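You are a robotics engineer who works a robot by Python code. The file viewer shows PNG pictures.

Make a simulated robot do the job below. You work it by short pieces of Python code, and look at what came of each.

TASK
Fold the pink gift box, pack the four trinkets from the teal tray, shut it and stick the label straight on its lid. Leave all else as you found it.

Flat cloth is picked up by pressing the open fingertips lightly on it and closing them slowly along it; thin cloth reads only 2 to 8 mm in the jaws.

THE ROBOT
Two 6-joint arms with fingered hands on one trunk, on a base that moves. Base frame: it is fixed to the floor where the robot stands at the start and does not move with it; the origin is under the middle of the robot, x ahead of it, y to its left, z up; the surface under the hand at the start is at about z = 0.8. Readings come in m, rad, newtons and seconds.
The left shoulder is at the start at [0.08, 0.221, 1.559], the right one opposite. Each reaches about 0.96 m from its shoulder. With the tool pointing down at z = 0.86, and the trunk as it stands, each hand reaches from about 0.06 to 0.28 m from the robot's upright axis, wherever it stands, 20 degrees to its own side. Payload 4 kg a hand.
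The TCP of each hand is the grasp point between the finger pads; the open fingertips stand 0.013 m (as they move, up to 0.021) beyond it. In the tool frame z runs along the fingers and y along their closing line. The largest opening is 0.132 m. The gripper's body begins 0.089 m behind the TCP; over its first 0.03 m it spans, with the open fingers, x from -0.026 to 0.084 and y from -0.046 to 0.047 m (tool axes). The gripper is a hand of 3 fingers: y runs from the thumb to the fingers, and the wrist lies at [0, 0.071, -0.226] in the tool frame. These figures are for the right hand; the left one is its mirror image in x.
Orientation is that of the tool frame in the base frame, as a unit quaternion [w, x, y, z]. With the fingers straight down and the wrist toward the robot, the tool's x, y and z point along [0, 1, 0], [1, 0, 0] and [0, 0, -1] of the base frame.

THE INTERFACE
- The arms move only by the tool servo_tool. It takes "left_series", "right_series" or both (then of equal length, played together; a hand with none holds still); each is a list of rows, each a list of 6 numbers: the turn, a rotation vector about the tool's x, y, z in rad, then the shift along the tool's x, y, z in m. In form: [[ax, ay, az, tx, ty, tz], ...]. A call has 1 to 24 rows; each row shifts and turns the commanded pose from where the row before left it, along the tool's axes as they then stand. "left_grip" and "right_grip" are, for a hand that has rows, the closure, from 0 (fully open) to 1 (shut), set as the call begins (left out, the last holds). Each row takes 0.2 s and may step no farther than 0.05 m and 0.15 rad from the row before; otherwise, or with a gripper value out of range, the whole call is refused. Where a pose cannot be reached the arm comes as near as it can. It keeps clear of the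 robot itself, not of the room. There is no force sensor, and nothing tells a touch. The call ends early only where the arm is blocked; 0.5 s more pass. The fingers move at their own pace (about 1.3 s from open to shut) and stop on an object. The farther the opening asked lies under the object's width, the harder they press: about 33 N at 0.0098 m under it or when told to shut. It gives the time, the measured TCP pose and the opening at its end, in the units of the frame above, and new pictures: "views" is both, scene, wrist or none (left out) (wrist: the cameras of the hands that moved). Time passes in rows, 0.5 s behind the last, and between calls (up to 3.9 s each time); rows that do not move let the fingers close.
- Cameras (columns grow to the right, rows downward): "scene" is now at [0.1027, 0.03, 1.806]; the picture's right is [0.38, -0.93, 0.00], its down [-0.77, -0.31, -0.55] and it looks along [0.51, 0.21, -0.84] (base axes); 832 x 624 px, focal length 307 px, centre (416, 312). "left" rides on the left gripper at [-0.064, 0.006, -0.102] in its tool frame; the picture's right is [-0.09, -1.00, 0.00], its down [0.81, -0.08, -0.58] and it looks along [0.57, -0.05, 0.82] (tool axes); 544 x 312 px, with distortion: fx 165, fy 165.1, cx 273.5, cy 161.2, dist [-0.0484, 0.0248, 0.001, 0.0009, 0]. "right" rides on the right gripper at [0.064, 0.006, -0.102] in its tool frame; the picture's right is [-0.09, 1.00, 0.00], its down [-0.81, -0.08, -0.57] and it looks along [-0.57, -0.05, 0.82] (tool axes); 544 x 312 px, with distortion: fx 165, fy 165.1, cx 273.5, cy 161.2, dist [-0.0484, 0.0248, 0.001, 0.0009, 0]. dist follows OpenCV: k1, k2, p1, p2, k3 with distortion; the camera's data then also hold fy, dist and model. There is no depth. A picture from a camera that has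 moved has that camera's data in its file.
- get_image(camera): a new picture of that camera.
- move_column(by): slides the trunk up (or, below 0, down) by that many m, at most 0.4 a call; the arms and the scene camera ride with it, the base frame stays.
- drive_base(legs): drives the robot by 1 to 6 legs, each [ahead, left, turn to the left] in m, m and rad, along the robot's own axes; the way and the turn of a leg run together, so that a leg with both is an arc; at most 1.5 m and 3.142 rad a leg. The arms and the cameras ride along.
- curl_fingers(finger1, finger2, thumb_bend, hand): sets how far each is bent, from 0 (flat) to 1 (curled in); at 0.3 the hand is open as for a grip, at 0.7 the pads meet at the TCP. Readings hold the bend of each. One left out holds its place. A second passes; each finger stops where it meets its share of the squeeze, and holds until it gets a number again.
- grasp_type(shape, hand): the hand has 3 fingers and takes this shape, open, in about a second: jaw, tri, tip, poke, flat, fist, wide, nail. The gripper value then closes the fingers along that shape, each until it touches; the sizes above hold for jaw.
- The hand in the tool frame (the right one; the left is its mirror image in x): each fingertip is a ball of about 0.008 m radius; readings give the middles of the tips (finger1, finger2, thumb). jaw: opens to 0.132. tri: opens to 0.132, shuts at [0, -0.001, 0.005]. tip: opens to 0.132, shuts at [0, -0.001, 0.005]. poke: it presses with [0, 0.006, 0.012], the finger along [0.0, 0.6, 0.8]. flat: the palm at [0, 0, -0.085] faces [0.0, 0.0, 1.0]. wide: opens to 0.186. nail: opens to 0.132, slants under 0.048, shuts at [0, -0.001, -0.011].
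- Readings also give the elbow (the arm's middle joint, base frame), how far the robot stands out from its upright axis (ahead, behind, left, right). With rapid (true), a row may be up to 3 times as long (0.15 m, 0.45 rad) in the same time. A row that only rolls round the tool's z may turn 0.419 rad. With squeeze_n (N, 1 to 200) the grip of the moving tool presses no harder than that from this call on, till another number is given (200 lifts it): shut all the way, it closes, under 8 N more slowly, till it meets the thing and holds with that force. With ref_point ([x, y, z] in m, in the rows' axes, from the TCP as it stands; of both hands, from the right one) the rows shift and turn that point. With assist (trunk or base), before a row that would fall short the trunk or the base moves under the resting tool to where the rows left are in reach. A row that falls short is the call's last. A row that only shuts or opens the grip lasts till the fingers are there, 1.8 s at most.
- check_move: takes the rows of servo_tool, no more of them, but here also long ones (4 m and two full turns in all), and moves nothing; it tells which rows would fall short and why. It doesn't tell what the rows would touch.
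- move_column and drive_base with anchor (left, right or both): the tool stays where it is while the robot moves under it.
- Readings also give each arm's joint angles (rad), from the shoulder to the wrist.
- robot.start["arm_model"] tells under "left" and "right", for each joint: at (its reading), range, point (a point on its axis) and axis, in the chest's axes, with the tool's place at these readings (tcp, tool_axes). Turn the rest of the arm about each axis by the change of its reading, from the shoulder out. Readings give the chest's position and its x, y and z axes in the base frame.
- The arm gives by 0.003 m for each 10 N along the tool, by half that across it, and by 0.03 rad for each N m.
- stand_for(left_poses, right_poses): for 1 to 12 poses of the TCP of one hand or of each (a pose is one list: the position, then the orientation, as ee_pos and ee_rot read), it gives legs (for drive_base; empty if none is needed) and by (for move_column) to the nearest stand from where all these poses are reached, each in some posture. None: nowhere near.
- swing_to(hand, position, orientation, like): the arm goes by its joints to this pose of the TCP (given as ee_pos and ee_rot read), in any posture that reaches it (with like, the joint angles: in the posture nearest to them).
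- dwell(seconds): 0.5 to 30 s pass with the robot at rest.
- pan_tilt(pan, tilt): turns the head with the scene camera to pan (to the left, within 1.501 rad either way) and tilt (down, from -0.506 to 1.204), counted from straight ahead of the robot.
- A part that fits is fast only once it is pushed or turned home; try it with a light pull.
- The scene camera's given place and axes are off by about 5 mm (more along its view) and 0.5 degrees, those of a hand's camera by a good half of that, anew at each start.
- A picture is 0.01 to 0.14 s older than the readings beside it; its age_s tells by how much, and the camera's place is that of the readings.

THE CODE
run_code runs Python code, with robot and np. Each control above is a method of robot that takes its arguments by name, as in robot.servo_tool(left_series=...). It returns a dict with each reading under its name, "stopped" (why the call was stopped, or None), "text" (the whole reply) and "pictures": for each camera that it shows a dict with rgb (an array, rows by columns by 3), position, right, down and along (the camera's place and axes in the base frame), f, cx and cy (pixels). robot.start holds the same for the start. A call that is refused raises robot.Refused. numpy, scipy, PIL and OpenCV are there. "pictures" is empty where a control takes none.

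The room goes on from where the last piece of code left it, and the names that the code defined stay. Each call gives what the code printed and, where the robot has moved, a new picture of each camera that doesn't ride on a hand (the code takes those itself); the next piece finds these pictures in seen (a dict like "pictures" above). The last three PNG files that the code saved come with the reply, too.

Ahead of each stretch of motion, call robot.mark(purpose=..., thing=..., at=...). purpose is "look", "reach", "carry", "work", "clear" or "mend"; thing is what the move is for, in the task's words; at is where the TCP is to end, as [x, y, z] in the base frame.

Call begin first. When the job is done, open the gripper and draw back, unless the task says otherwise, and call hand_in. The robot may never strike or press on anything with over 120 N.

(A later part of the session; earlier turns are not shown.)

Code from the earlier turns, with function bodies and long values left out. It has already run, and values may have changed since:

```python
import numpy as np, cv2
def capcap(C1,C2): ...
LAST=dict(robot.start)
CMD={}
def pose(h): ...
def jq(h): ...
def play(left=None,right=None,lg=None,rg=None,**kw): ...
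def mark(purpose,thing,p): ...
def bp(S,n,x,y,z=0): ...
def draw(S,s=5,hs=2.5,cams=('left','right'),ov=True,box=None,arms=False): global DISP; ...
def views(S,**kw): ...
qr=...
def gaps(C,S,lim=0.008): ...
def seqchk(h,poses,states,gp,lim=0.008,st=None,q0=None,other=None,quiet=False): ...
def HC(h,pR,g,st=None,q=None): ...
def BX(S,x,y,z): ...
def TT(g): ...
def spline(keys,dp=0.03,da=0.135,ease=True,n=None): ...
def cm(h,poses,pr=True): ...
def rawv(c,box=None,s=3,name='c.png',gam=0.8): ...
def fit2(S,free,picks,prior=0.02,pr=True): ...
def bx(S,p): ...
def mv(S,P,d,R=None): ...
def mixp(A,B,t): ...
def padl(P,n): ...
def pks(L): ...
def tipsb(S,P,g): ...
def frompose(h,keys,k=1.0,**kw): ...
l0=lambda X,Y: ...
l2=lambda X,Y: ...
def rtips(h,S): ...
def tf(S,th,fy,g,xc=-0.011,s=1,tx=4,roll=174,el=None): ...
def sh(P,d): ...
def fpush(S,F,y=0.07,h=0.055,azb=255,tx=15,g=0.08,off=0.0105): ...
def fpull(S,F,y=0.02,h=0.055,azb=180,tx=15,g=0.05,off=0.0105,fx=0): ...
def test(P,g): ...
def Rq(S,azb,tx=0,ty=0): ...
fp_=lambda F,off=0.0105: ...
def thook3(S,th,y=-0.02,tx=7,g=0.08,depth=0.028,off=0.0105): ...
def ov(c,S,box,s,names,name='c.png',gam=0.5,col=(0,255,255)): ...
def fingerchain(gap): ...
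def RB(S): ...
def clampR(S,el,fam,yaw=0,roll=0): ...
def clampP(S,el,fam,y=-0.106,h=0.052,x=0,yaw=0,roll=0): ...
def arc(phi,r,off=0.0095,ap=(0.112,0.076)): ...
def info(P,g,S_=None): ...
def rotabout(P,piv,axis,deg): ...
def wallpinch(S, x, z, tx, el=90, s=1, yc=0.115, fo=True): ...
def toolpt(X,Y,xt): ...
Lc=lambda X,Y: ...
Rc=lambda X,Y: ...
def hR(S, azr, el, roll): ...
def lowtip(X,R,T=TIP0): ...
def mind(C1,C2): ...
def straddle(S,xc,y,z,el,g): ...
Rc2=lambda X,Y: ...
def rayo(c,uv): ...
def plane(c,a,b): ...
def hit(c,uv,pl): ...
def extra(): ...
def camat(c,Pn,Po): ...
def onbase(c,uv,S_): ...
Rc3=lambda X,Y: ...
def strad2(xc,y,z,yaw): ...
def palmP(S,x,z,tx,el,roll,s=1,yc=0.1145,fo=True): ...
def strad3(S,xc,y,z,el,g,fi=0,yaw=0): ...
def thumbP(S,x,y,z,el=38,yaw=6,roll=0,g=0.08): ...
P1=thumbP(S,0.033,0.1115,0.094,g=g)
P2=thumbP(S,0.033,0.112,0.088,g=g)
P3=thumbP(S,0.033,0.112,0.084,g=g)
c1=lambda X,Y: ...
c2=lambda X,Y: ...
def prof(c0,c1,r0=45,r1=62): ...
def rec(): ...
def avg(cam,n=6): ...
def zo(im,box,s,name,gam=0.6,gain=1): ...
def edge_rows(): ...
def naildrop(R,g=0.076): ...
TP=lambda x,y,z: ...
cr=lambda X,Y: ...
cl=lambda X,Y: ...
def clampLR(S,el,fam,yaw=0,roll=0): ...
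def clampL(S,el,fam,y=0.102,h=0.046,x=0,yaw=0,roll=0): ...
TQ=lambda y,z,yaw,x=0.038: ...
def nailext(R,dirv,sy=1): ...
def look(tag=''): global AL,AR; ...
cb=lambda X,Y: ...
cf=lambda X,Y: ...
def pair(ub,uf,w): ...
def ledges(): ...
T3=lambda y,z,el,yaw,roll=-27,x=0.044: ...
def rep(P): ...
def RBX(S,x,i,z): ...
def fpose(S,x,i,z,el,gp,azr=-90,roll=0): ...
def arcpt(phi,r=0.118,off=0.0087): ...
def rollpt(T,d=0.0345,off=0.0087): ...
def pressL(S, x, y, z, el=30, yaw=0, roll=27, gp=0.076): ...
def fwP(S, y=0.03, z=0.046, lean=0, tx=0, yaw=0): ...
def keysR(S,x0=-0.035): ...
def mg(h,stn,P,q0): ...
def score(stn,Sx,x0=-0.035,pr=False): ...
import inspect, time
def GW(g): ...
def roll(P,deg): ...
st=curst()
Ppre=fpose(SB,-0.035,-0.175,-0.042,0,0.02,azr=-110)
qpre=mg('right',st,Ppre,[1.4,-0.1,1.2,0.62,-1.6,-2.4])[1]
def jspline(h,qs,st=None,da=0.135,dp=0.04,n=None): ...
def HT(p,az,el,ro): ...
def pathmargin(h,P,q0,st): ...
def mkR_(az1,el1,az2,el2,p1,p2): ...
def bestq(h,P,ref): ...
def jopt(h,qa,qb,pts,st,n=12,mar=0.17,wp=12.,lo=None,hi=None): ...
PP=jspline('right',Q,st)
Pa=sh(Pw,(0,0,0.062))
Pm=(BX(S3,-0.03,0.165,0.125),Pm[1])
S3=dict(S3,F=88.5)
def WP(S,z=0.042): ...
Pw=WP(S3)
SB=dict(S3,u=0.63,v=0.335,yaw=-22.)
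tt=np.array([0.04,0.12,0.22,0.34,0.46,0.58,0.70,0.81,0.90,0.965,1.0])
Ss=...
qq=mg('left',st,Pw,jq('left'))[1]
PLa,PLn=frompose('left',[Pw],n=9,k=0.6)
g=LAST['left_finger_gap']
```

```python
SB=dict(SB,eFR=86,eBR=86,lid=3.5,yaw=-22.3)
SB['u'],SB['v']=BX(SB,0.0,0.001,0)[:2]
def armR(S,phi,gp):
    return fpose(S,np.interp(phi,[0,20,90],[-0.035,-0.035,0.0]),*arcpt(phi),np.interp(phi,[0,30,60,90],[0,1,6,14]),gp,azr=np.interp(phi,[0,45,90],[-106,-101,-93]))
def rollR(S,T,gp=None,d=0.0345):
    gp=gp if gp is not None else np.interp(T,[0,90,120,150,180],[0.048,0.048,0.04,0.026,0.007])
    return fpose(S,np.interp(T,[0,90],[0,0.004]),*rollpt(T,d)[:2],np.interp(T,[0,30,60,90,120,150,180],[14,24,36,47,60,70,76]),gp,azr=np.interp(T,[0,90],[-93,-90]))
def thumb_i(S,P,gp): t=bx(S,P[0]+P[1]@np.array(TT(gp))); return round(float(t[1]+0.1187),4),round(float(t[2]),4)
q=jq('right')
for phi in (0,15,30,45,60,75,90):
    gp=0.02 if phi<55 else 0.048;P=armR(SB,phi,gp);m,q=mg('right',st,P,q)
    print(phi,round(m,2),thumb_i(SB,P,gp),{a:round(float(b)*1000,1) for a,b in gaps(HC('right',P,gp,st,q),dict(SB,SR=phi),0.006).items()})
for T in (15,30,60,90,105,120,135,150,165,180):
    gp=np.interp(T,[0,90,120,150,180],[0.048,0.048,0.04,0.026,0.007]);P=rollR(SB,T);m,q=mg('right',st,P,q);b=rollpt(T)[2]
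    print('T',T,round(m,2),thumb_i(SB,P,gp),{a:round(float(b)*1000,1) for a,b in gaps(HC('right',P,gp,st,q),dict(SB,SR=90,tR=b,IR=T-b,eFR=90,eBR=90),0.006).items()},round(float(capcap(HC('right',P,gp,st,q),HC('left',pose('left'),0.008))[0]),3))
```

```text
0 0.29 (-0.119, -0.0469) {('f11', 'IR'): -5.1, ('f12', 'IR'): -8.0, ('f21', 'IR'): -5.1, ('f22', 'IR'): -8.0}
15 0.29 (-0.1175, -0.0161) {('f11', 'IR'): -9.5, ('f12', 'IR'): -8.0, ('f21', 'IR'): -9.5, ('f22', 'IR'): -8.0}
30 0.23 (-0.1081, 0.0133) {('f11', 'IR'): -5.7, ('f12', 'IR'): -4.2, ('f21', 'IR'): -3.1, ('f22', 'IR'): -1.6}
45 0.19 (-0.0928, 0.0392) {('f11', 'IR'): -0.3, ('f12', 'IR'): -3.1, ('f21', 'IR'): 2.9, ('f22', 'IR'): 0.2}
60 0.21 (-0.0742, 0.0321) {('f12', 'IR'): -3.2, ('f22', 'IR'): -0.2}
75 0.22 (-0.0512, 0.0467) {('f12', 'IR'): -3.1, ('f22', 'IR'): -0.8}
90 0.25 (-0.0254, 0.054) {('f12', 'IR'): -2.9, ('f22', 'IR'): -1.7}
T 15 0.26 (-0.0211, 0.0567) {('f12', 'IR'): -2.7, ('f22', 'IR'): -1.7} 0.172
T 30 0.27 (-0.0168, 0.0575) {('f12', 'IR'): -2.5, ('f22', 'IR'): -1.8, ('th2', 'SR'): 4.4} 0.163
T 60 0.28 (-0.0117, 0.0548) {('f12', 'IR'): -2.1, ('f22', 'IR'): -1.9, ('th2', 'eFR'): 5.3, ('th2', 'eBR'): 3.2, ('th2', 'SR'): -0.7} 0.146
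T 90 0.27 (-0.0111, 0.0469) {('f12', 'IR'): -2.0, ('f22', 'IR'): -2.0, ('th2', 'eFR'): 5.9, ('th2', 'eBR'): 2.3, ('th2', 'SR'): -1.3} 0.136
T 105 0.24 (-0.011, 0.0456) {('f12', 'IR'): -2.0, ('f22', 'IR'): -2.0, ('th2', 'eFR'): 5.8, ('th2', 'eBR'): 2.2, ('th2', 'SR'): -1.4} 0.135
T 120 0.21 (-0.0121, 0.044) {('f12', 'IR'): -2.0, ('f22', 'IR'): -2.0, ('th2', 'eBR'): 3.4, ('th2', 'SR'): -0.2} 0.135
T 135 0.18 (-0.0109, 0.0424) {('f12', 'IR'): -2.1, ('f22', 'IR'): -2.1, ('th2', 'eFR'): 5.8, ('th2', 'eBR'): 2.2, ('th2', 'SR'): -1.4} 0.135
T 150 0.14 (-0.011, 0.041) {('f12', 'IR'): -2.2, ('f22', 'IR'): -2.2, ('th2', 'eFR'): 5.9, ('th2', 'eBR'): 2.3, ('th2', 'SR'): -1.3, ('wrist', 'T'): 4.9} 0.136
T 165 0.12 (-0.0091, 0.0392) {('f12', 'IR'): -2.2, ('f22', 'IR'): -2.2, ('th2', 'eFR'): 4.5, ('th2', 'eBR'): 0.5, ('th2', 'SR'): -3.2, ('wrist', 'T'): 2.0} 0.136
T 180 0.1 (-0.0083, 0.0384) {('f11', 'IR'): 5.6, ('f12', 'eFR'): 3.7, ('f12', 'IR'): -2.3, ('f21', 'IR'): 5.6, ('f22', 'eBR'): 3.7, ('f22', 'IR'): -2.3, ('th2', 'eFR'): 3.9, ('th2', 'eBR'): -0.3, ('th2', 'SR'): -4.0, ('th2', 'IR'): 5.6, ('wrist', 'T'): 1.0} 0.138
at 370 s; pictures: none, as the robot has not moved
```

```python
K=[fpose(SB,-0.035,-0.135,-0.036,0,0.02,azr=-107),armR(SB,0,0.02),armR(SB,15,0.02),armR(SB,30,0.02),armR(SB,45,0.02)]
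K[1]=sh(K[1],(0,0,-0.008))
PRa,PRn=frompose('right',K,dp=0.02)
seqchk('right',PRn[:5],[SB]*5,[0.02]*5,0.012); ok=cm('right',PRa)
Ld=[sh(CMD['left'],(0,0,-0.003)),sh(CMD['left'],(0,0,-0.006))]
print(len(PRa))
if ok:
    mark('work','pink gift box',PRa[-1][0])
    play(left=padl(Ld,len(PRa)),right=PRa); extra()
    views(dict(SB,SR=45))
```

```text
right 5 rows; ikerr 0.0000 margin [0.19 1.09 0.64 2.22 0.35 0.45] max step 0.13 other (9,) q end [ 1.56 -0.06  1.11  0.64 -1.65 -2.4 ]
    ('f10', 'IR') rows 2-3 min 4.4 mm at 3
    ('f11', 'IR') rows 2-4 min -9.5 mm at 3
    ('f12', 'IR') rows 2-4 min -7.6 mm at 3
    ('f21', 'IR') rows 2-4 min -9.5 mm at 3
    ('f22', 'IR') rows 2-4 min -7.6 mm at 3
    ('f20', 'IR') rows 3-3 min 9.8 mm at 3
   CM: every row is in reach
10
left p [0.6558 0.4494 0.8461] err mm [0.6 0.9 4.8] deg [ 0.1 -0.2  0.1] gap 0.0083 q [-0.52  0.23  1.4   0.73 -1.54  1.4 ]
right p [0.5266 0.144  0.8616] err mm [-1.1 -1.2  0. ] deg [-0.1  0.2  0. ] gap 0.0198 q [ 1.44 -0.18  1.51  0.65 -1.82 -2.19]
['t: 372.3'] None
at 372 s; pictures: scene, a.png, b.png
```

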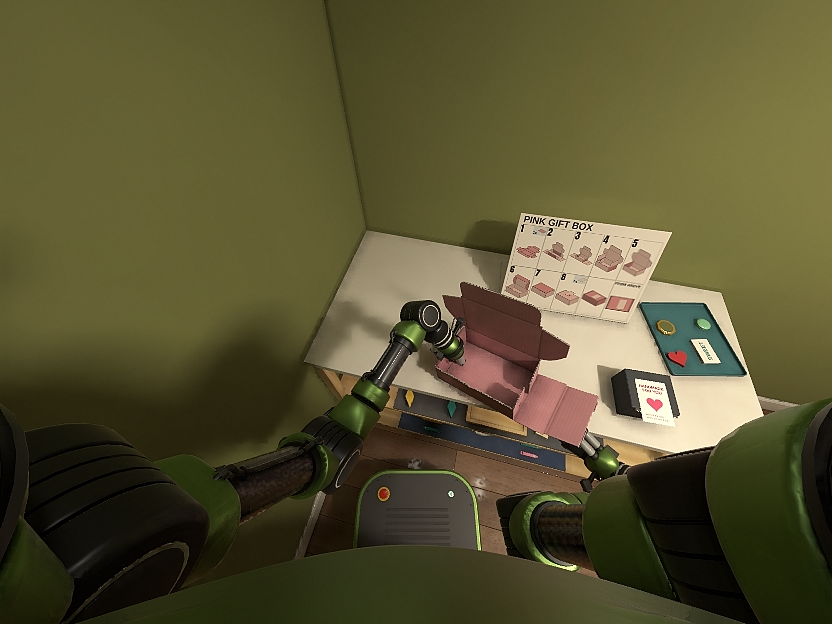

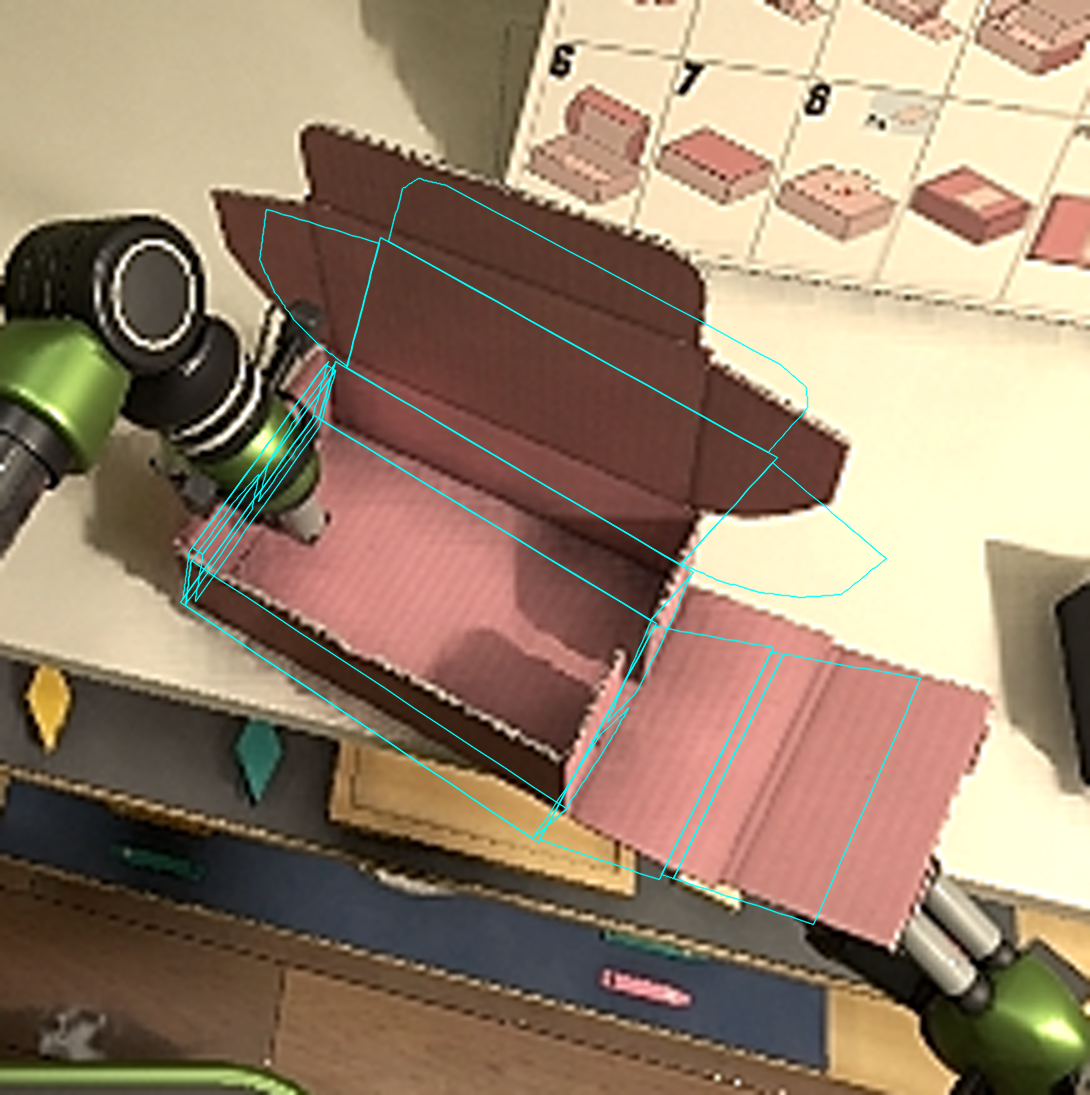

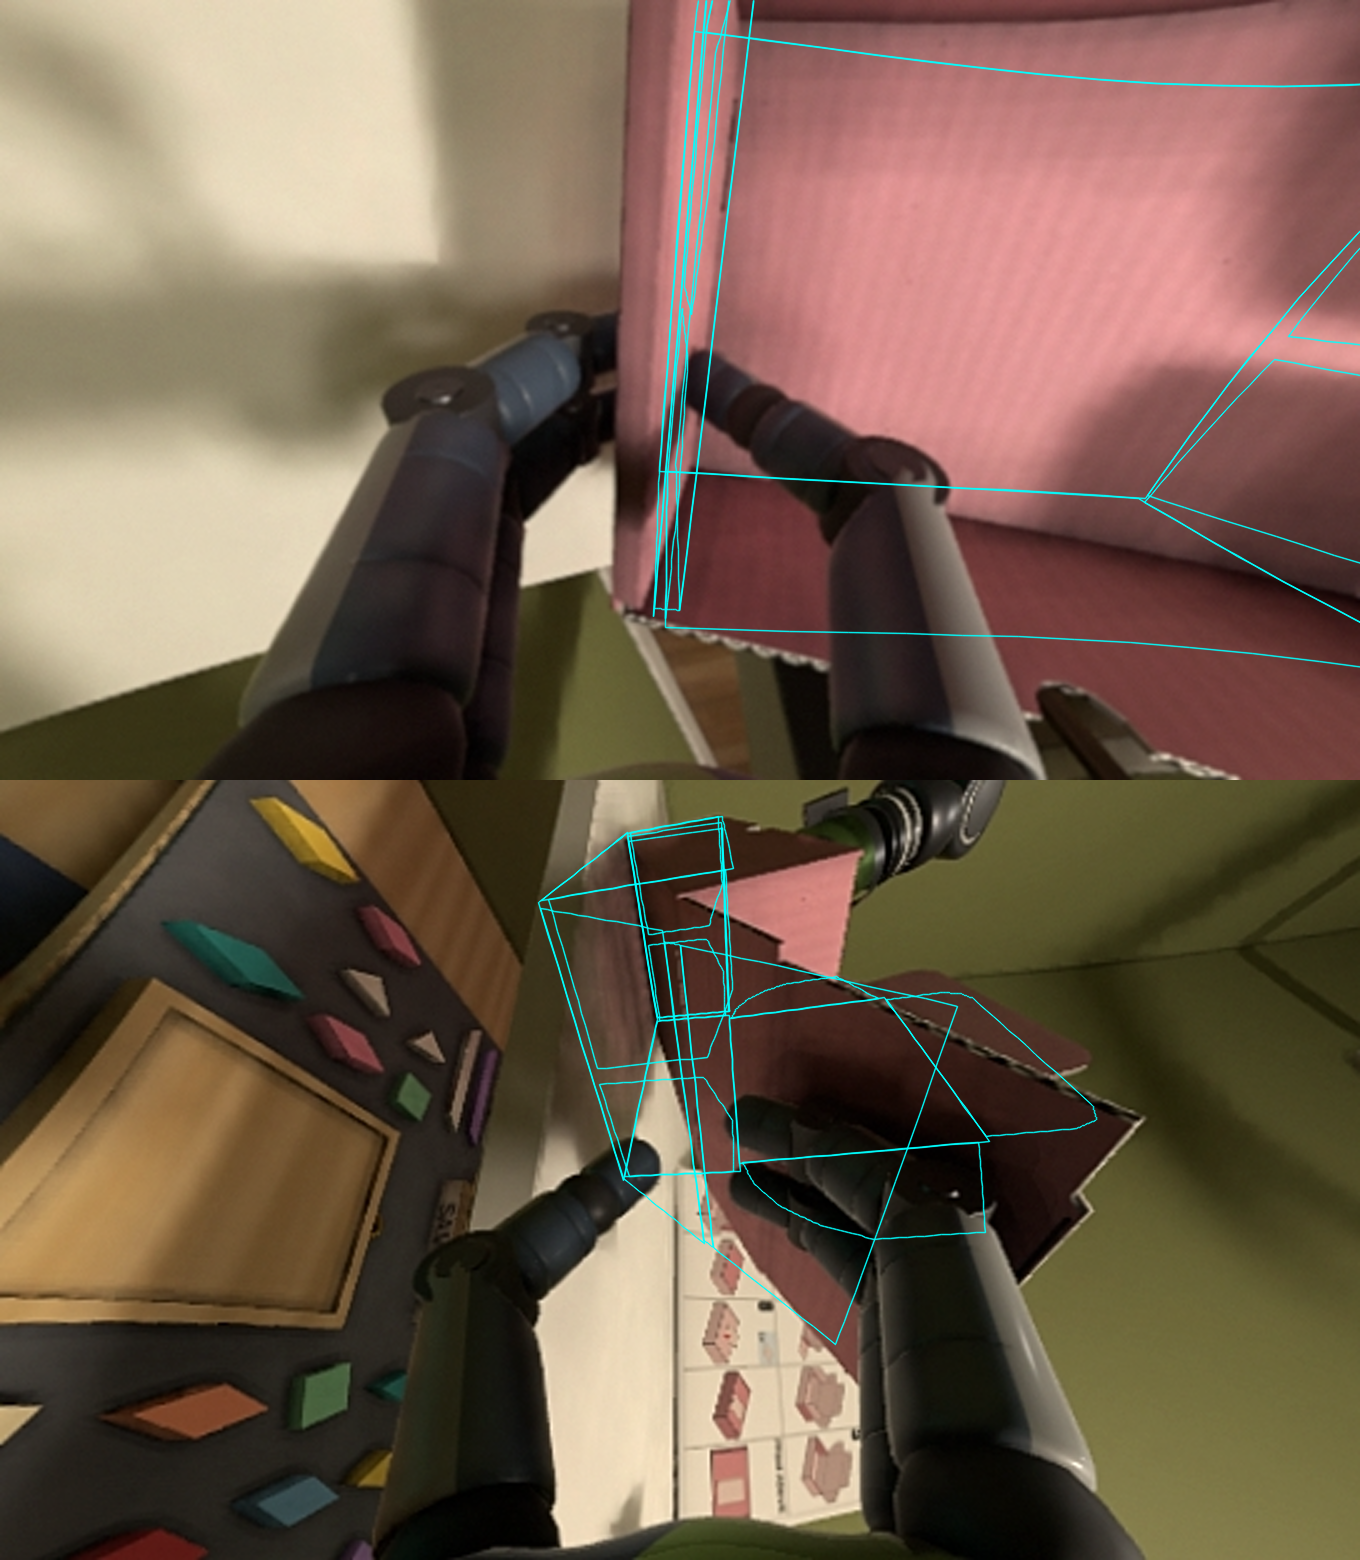

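```python
pk=pks([('scene','dR',(0.2717,-0.1736),848,445),('scene','dL',(0.2717,0.1736),213,191),('scene','F',(-0.1527,-0.1151),566,765),('scene','F',(-0.1527,0.1151),184,545),('scene','IR',(0.0722,-0.2747),992,697),('scene','IR',(-0.0722,-0.2747),890,948),('scene','base',(-0.0772,-0.1187),564,810),('scene','base',(-0.0772,0.1187),186,603),
 ('right','base',(-0.0772,-0.1187),680,897),('right','IR',(-0.0722,-0.2747),1143,1118),('right','F',(-0.1527,-0.1151),858,850),('right','base',(-0.0772,0.1187),628,833),('left','F',(-0.1527,0.1151),630,615)])
St=fit2(dict(SB,roll=-15,z=0.833,SR=10),['u','v','z','yaw','roll','SR','lid','IR'],pk)
draw(St)
print(bp(St,'base',0,0.1187),bp(SB,'base',0,0.1187))
```

```text
{'u': 0.6316, 'v': 0.3319, 'z': 0.8296, 'yaw': -22.0193, 'roll': -13.0997, 'SR': 7.6158, 'lid': 2.8935, 'IR': 12.4108} res [ 0.4 -0.3 -0.5  0.3 -0.1 -1.5 -1.4  0.6 -0.4 -0.  -0.5  0.6  0.5  1.   1.1  0.5 -1.9 -1.1  0.1  0.   1.7  1.6 -1.   1.5 -0.6  0.5]
[0.6749 0.4391 0.8027] [0.6754 0.4457 0.803 ]
at 372 s; pictures: a.png, b.png
```

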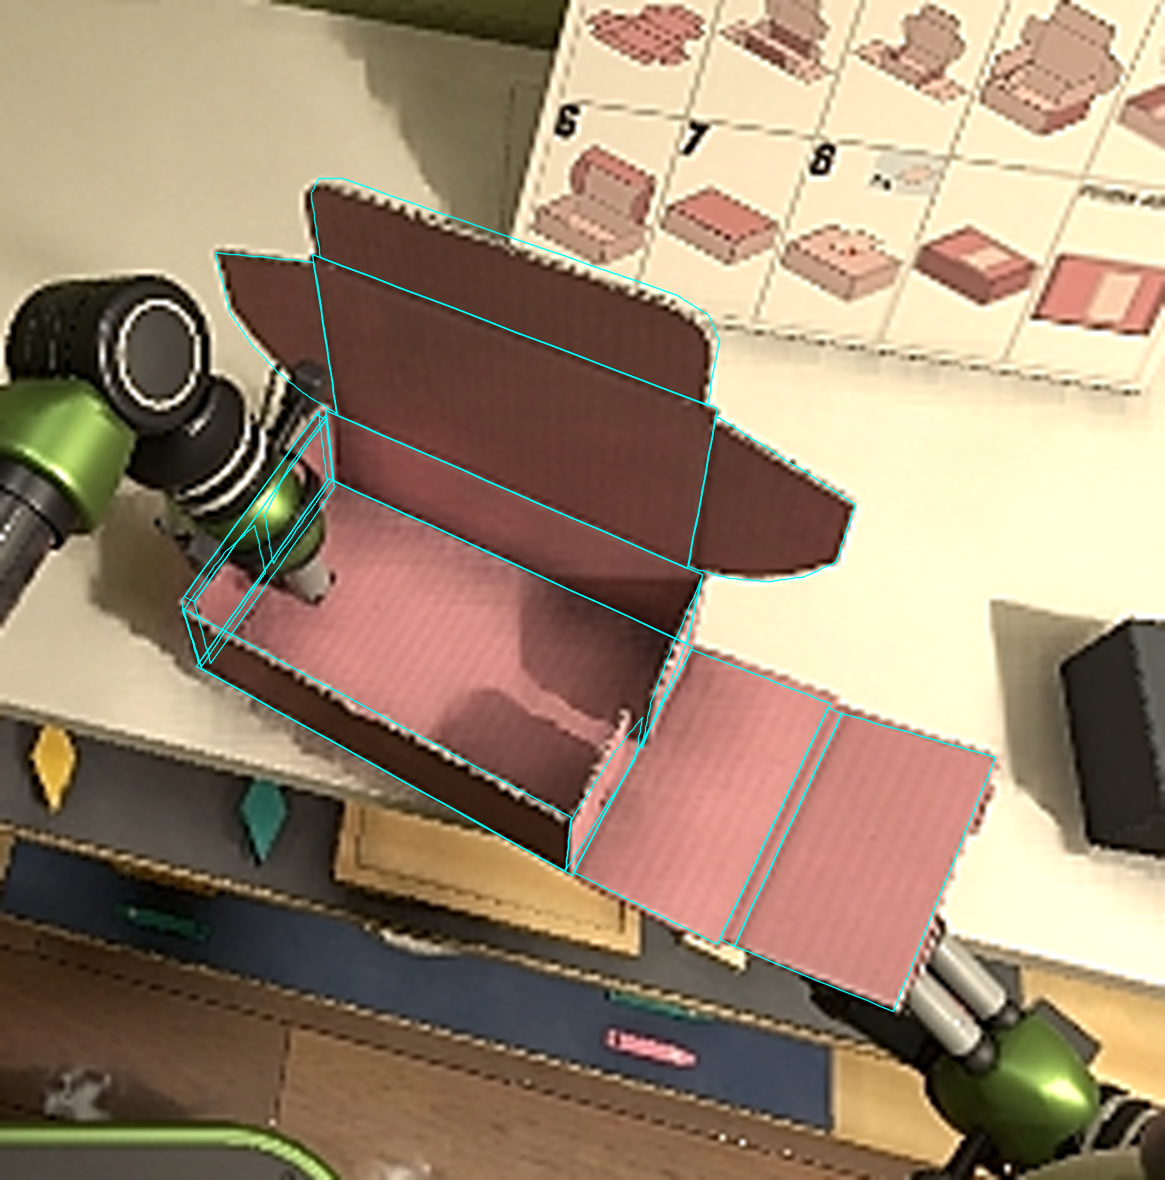

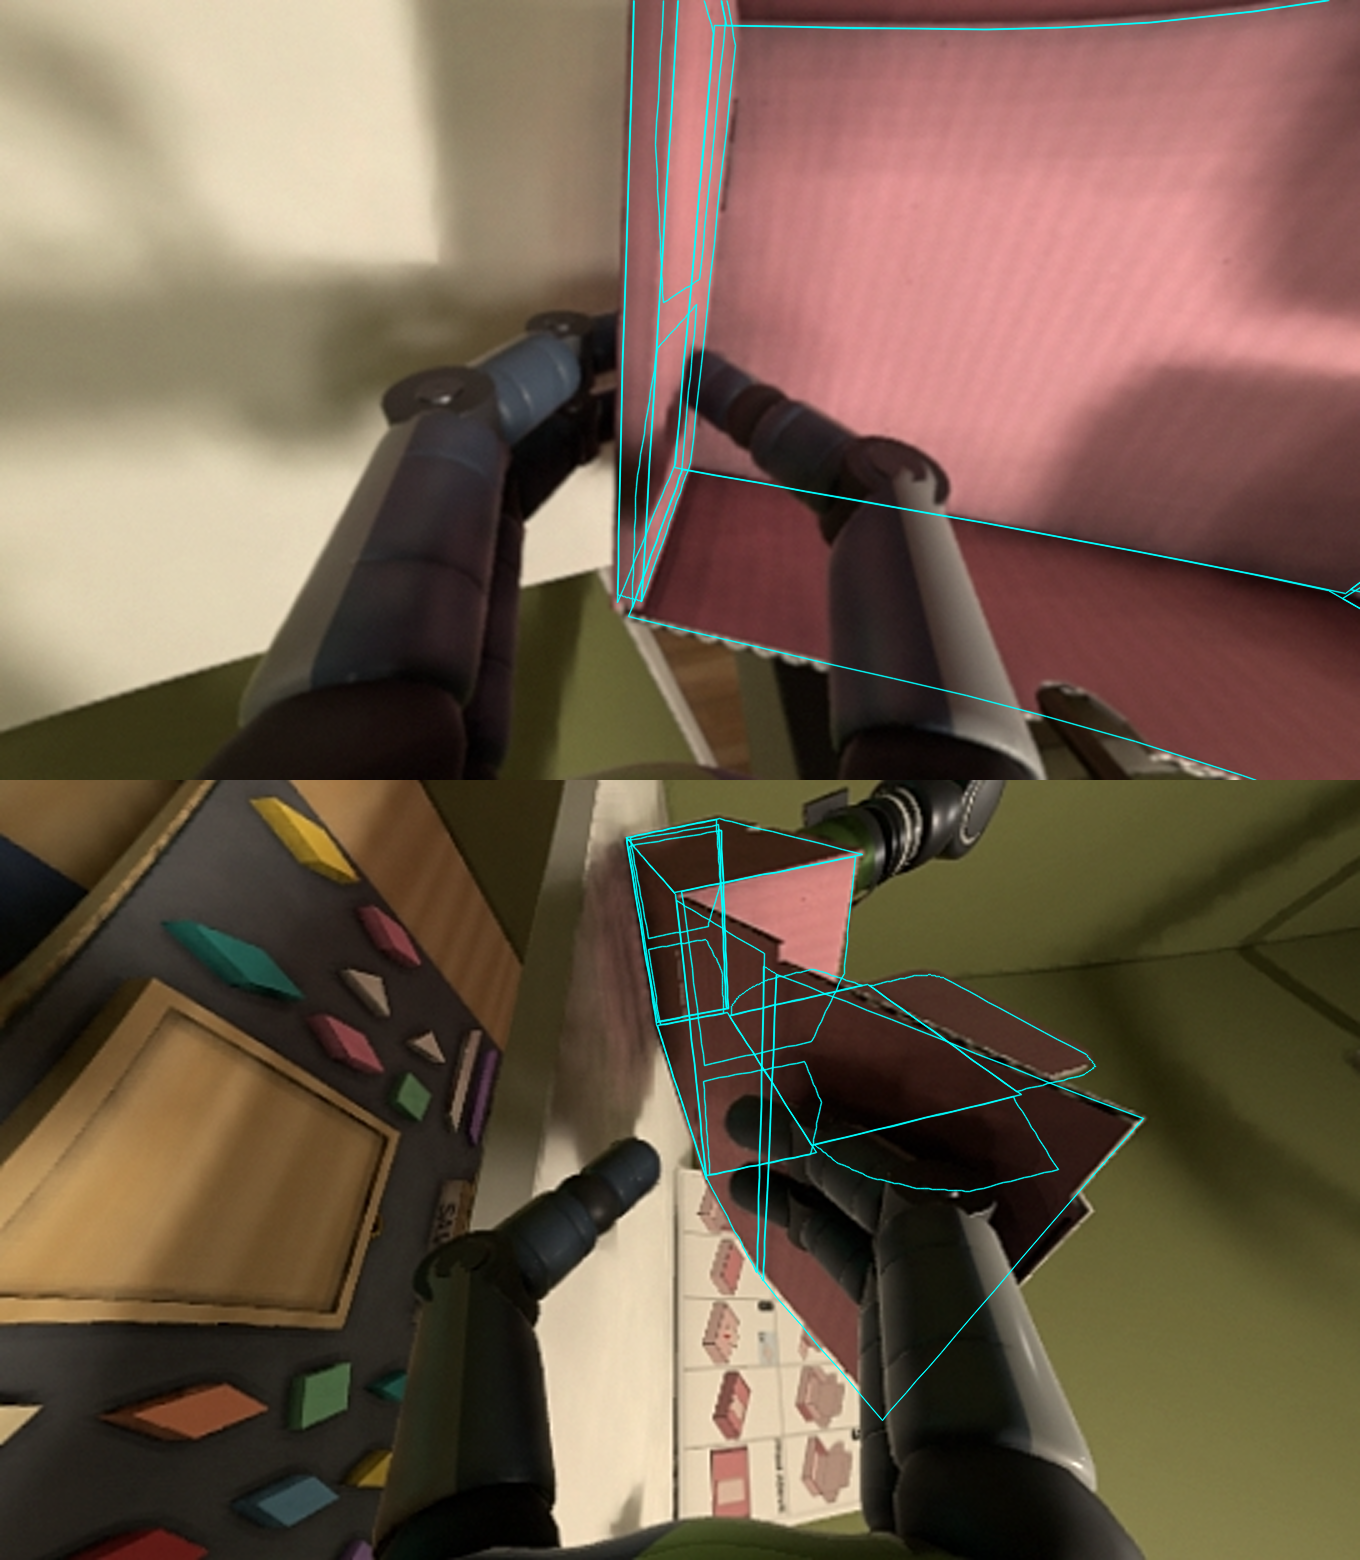

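```python
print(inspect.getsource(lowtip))
Rh=wallpinch(SB,0,0,11,72)[1]
def holdP(S,x=-0.012,y=0.022,z=0.0): return lowtip(BX(S,x,y,z),Rh)
Ph=holdP(SB,z=0.009); print(tipsb(SB,Ph,0.0))
P1=(pose('left')[0]+np.array([0,0,0.052]),CMD['left'][1])
P2=(BX(SB,-0.017,0.075,0.108),mixp(P1,Ph,0.6)[1])
P3=mv(SB,Ph,(0,0.008,0.045))
PLn=spline([pose('left'),P1,P2,P3,Ph],dp=0.03)
print(len(PLn),[tuple(np.round(bx(SB,p[0]),3).tolist()) for p in PLn])
seqchk('left',PLn,[SB]*len(PLn),[0.036]*4+[0.0]*(len(PLn)-4),0.012)
q=mg('left',st,Ph,jq('left'))[1]
qr=jq('right')
for T in (60,90,120,150,180):
    gp=np.interp(T,[0,90,120,150,180],[0.048,0.048,0.04,0.026,0.007]);P=rollR(SB,T);m,qr=mg('right',st,P,qr);b=rollpt(T)[2]
    print(T,capcap(HC('right',P,gp,st,qr),HC('left',Ph,0.0,st,q)),{a:round(float(b)*1000,1) for a,b in gaps(HC('left',Ph,0,st,q),dict(SB,SR=90,tR=b,IR=T-b),0.03).items() if a[1] in('IR',)})
PRa,PRn=frompose('right',[armR(SB,22,0.02),sh(armR(SB,0,0.02),(0,0,-0.02))],dp=0.025)
mark('mend','pink gift box',PRa[-1][0])
play(right=PRa); extra()
views(SB)
```

```text
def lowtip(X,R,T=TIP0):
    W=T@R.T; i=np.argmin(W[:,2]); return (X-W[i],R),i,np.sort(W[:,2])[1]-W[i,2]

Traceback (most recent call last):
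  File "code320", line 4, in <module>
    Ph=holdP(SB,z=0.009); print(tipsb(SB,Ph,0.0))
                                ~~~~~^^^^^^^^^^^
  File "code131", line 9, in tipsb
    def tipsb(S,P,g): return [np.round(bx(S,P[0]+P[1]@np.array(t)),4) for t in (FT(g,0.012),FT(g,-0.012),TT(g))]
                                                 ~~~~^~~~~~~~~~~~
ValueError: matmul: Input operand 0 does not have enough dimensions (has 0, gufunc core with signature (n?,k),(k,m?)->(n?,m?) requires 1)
at 372 s; pictures: none, as the robot has not moved
```

```python
def holdP(S,x=-0.012,y=0.022,z=0.0): return lowtip(BX(S,x,y,z),Rh)[0]
Ph=holdP(SB,z=0.009); print(tipsb(SB,Ph,0.0))
P1=(pose('left')[0]+np.array([0,0,0.052]),CMD['left'][1])
P2=(BX(SB,-0.017,0.075,0.108),mixp(P1,Ph,0.6)[1])
P3=mv(SB,Ph,(0,0.008,0.045))
PLn=spline([pose('left'),P1,P2,P3,Ph],dp=0.03)
print(len(PLn),[tuple(np.round(bx(SB,p[0]),3).tolist()) for p in PLn])
seqchk('left',PLn,[SB]*len(PLn),[0.036]*4+[0.0]*(len(PLn)-4),0.012)
q=mg('left',st,Ph,jq('left'))[1]
qr=jq('right')
for T in (60,90,120,150,180):
    gp=np.interp(T,[0,90,120,150,180],[0.048,0.048,0.04,0.026,0.007]);P=rollR(SB,T);m,qr=mg('right',st,P,qr);b=rollpt(T)[2]
    print(T,capcap(HC('right',P,gp,st,qr),HC('left',Ph,0.0,st,q)),{a:round(float(b)*1000,1) for a,b in gaps(HC('left',Ph,0,st,q),dict(SB,SR=90,tR=b,IR=T-b),0.03).items() if a[1] in('IR',)})
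PRa,PRn=frompose('right',[armR(SB,22,0.02),sh(armR(SB,0,0.02),(0,0,-0.02))],dp=0.025)
if cm('right',PRa):
    mark('mend','pink gift box',PRa[-1][0])
    play(right=PRa); extra()
views(SB)
```

```text
[array([-0.012,  0.022,  0.009]), array([0.0116, 0.022 , 0.0136]), array([-0.0014,  0.0061,  0.0174])]
9 [(-0.02, 0.115, 0.059), (-0.02, 0.115, 0.086), (-0.019, 0.101, 0.103), (-0.017, 0.076, 0.108), (-0.01, 0.052, 0.099), (-0.004, 0.034, 0.081), (-0.001, 0.022, 0.058), (-0.001, 0.017, 0.032), (-0.002, 0.016, 0.018)]
left 9 rows; ikerr 0.0000 margin [1.28 1.39 1.03 1.82 0.34 1.5 ] max step 0.10 other (9,) q end [-0.59  0.33  1.09  1.04 -1.42  1.26]
    ('f12', 'SL') rows 0-0 min 11.0 mm at 0
    ('f22', 'SL') rows 0-2 min 10.8 mm at 0
    ('f22', 'tL') rows 2-2 min 9.8 mm at 2
    ('cam', 'lid') rows 5-8 min 7.7 mm at 6
    ('f12', 'base') rows 8-8 min 5.6 mm at 8
    ('f12', 'table') rows 8-8 min 7.6 mm at 8
    ('f22', 'base') rows 8-8 min 1.0 mm at 8
    ('f22', 'table') rows 8-8 min 3.0 mm at 8
    ('th2', 'base') rows 8-8 min 8.1 mm at 8
    ('th2', 'table') rows 8-8 min 10.1 mm at 8
60 (np.float64(0.07), 'f12', 'th0') {}
90 (np.float64(0.056), 'f12', 'th0') {('th0', 'IR'): 23.7, ('th1', 'IR'): 25.2}
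120 (np.float64(0.055), 'f12', 'th0') {}
150 (np.float64(0.056), 'f11', 'th0') {}
180 (np.float64(0.061), 'f10', 'th0') {}
   CM: every row is in reach
left p [0.6556 0.4484 0.8451] err mm [ 0.3 -0.1  3.8] deg [ 0.1 -0.3 -0. ] gap 0.009 q [-0.52  0.23  1.4   0.73 -1.54  1.4 ]
right p [0.5047 0.1275 0.7554] err mm [-1.4  0.   0.3] deg [0.  0.4 0.2] gap 0.0205 q [ 1.58  0.01  0.91  0.64 -1.56 -2.47]
['t: 374.1'] None
at 374 s; pictures: scene, a.png, b.png
```

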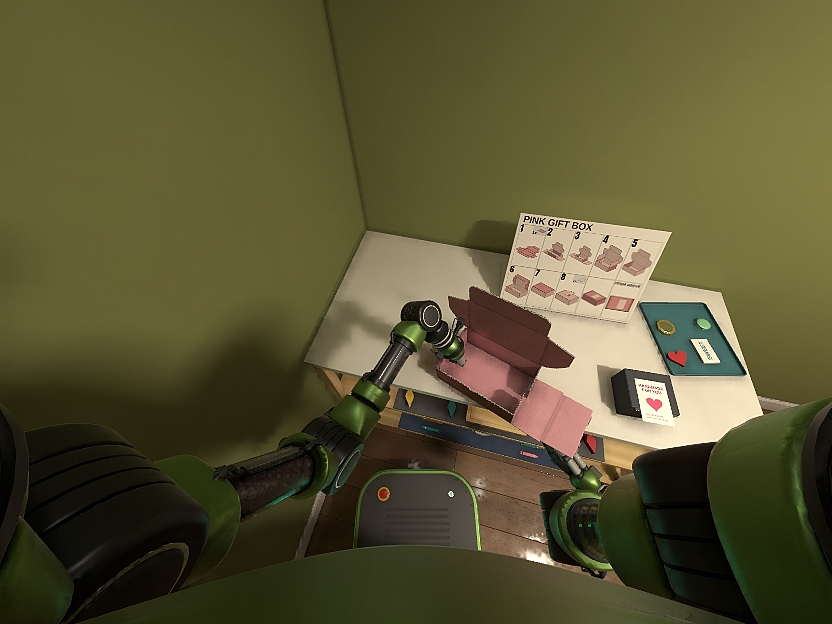

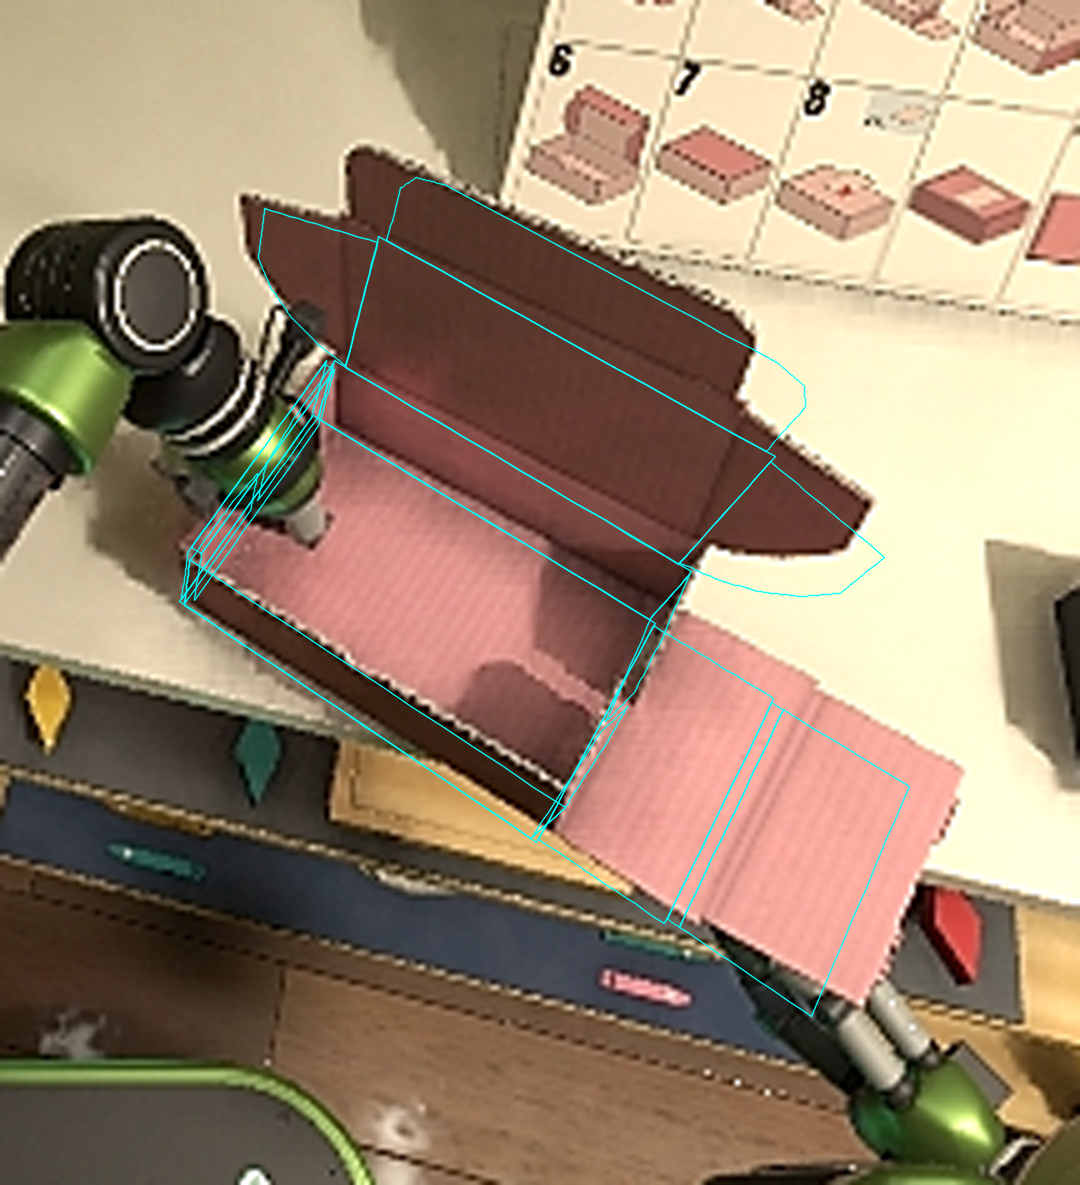

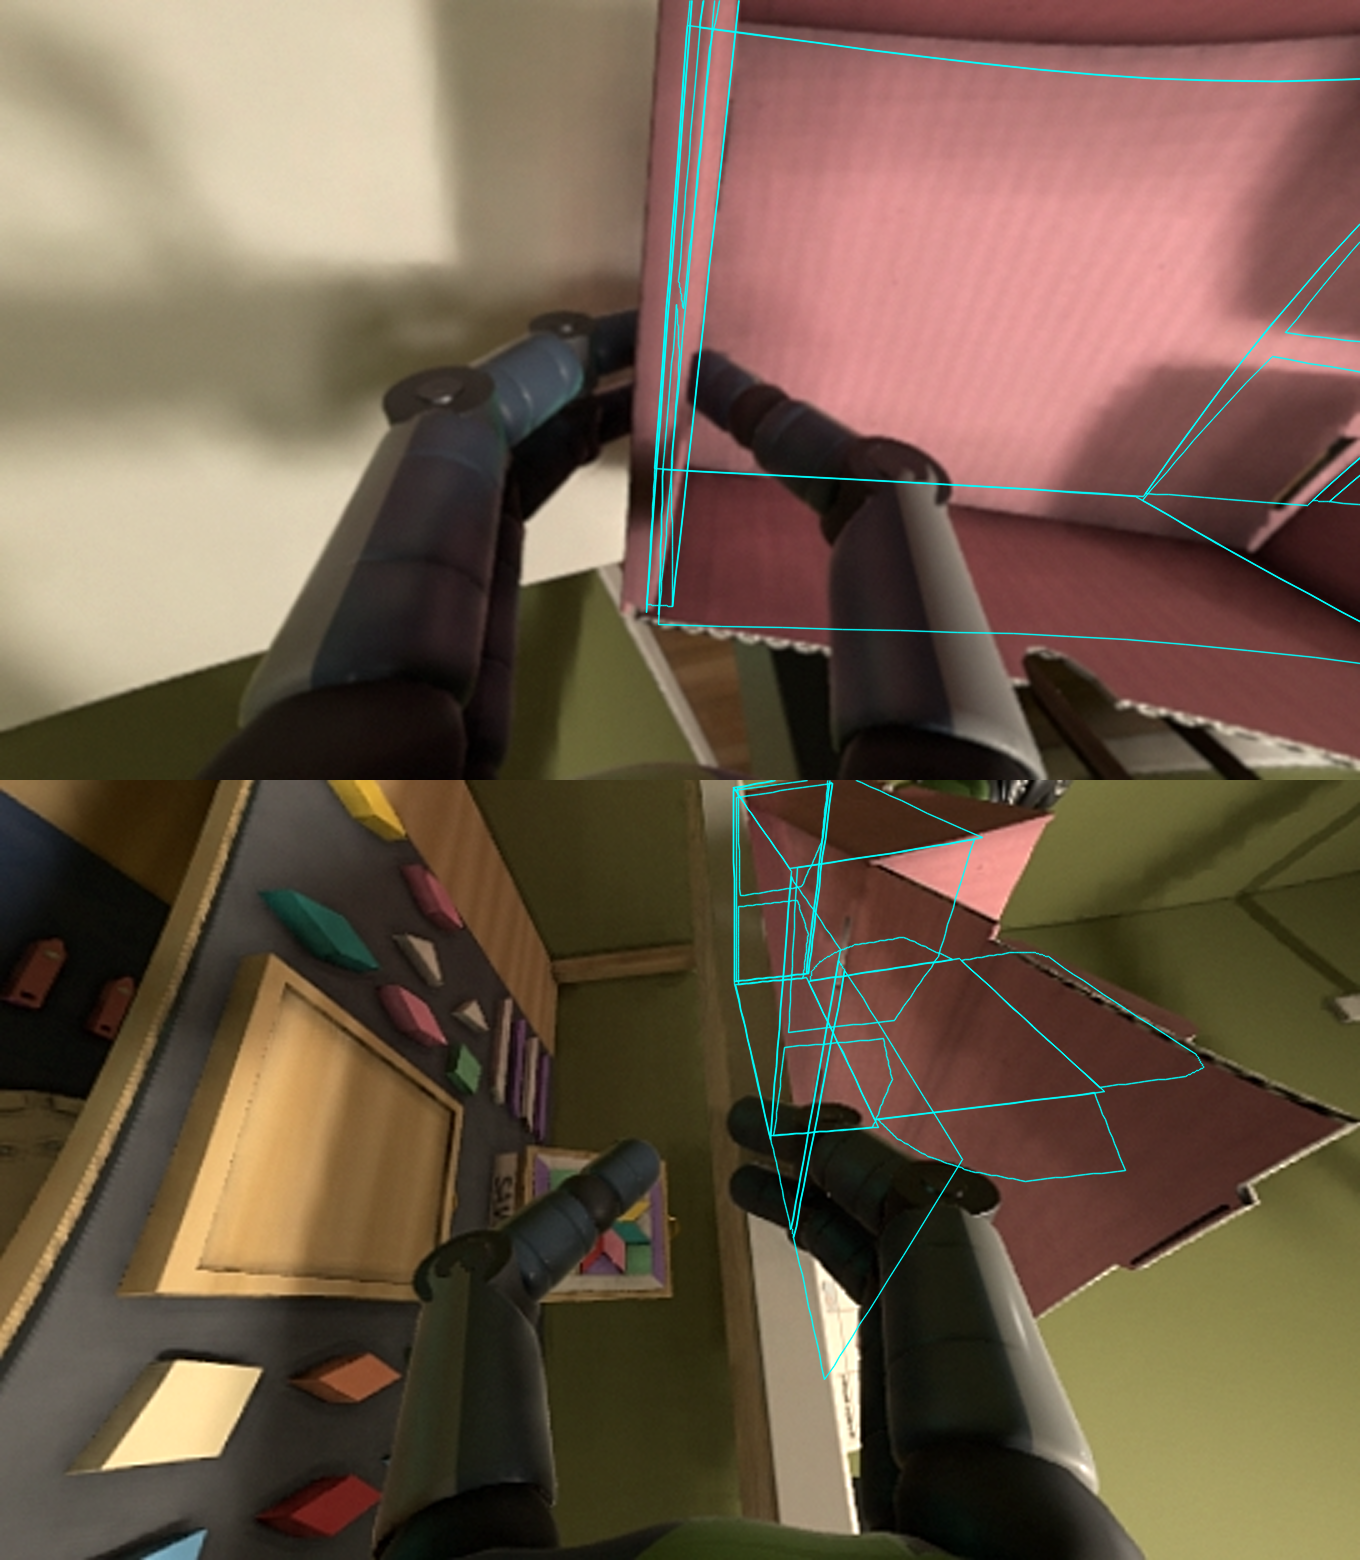

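```python
Ph=holdP(SB,x=-0.022,y=0.02,z=0.009)
c0_=CMD['left']
P1=(pose('left')[0]+np.array([0,0,0.058]),c0_[1])
P2=(BX(SB,-0.022,0.08,0.112),mixp(P1,Ph,0.5)[1])
mark('mend','pink gift box',P2[0])
pre=[sh(c0_,(0,0,0.003)),sh(c0_,(0,0,0.005)),sh(c0_,(0,0,0.005))]
PLn=spline([pre[-1],P1,P2],dp=0.025)
play(left=pre+PLn,lg=GW(0.04)); extra()
views(SB)
```

```text
left p [0.6414 0.4185 0.919 ] err mm [1.  0.2 4. ] deg [ 0.1  0.1 -0. ] gap 0.0412 q [-0.52  0.24  1.56  0.88 -1.67  1.53]
right p [0.505  0.1277 0.7555] err mm [-1.2  0.2  0.4] deg [-0.   0.6  0.3] gap 0.0204 q [ 1.58  0.01  0.91  0.63 -1.56 -2.47]
['t: 376.2'] None
at 376 s; pictures: scene, a.png, b.png
```

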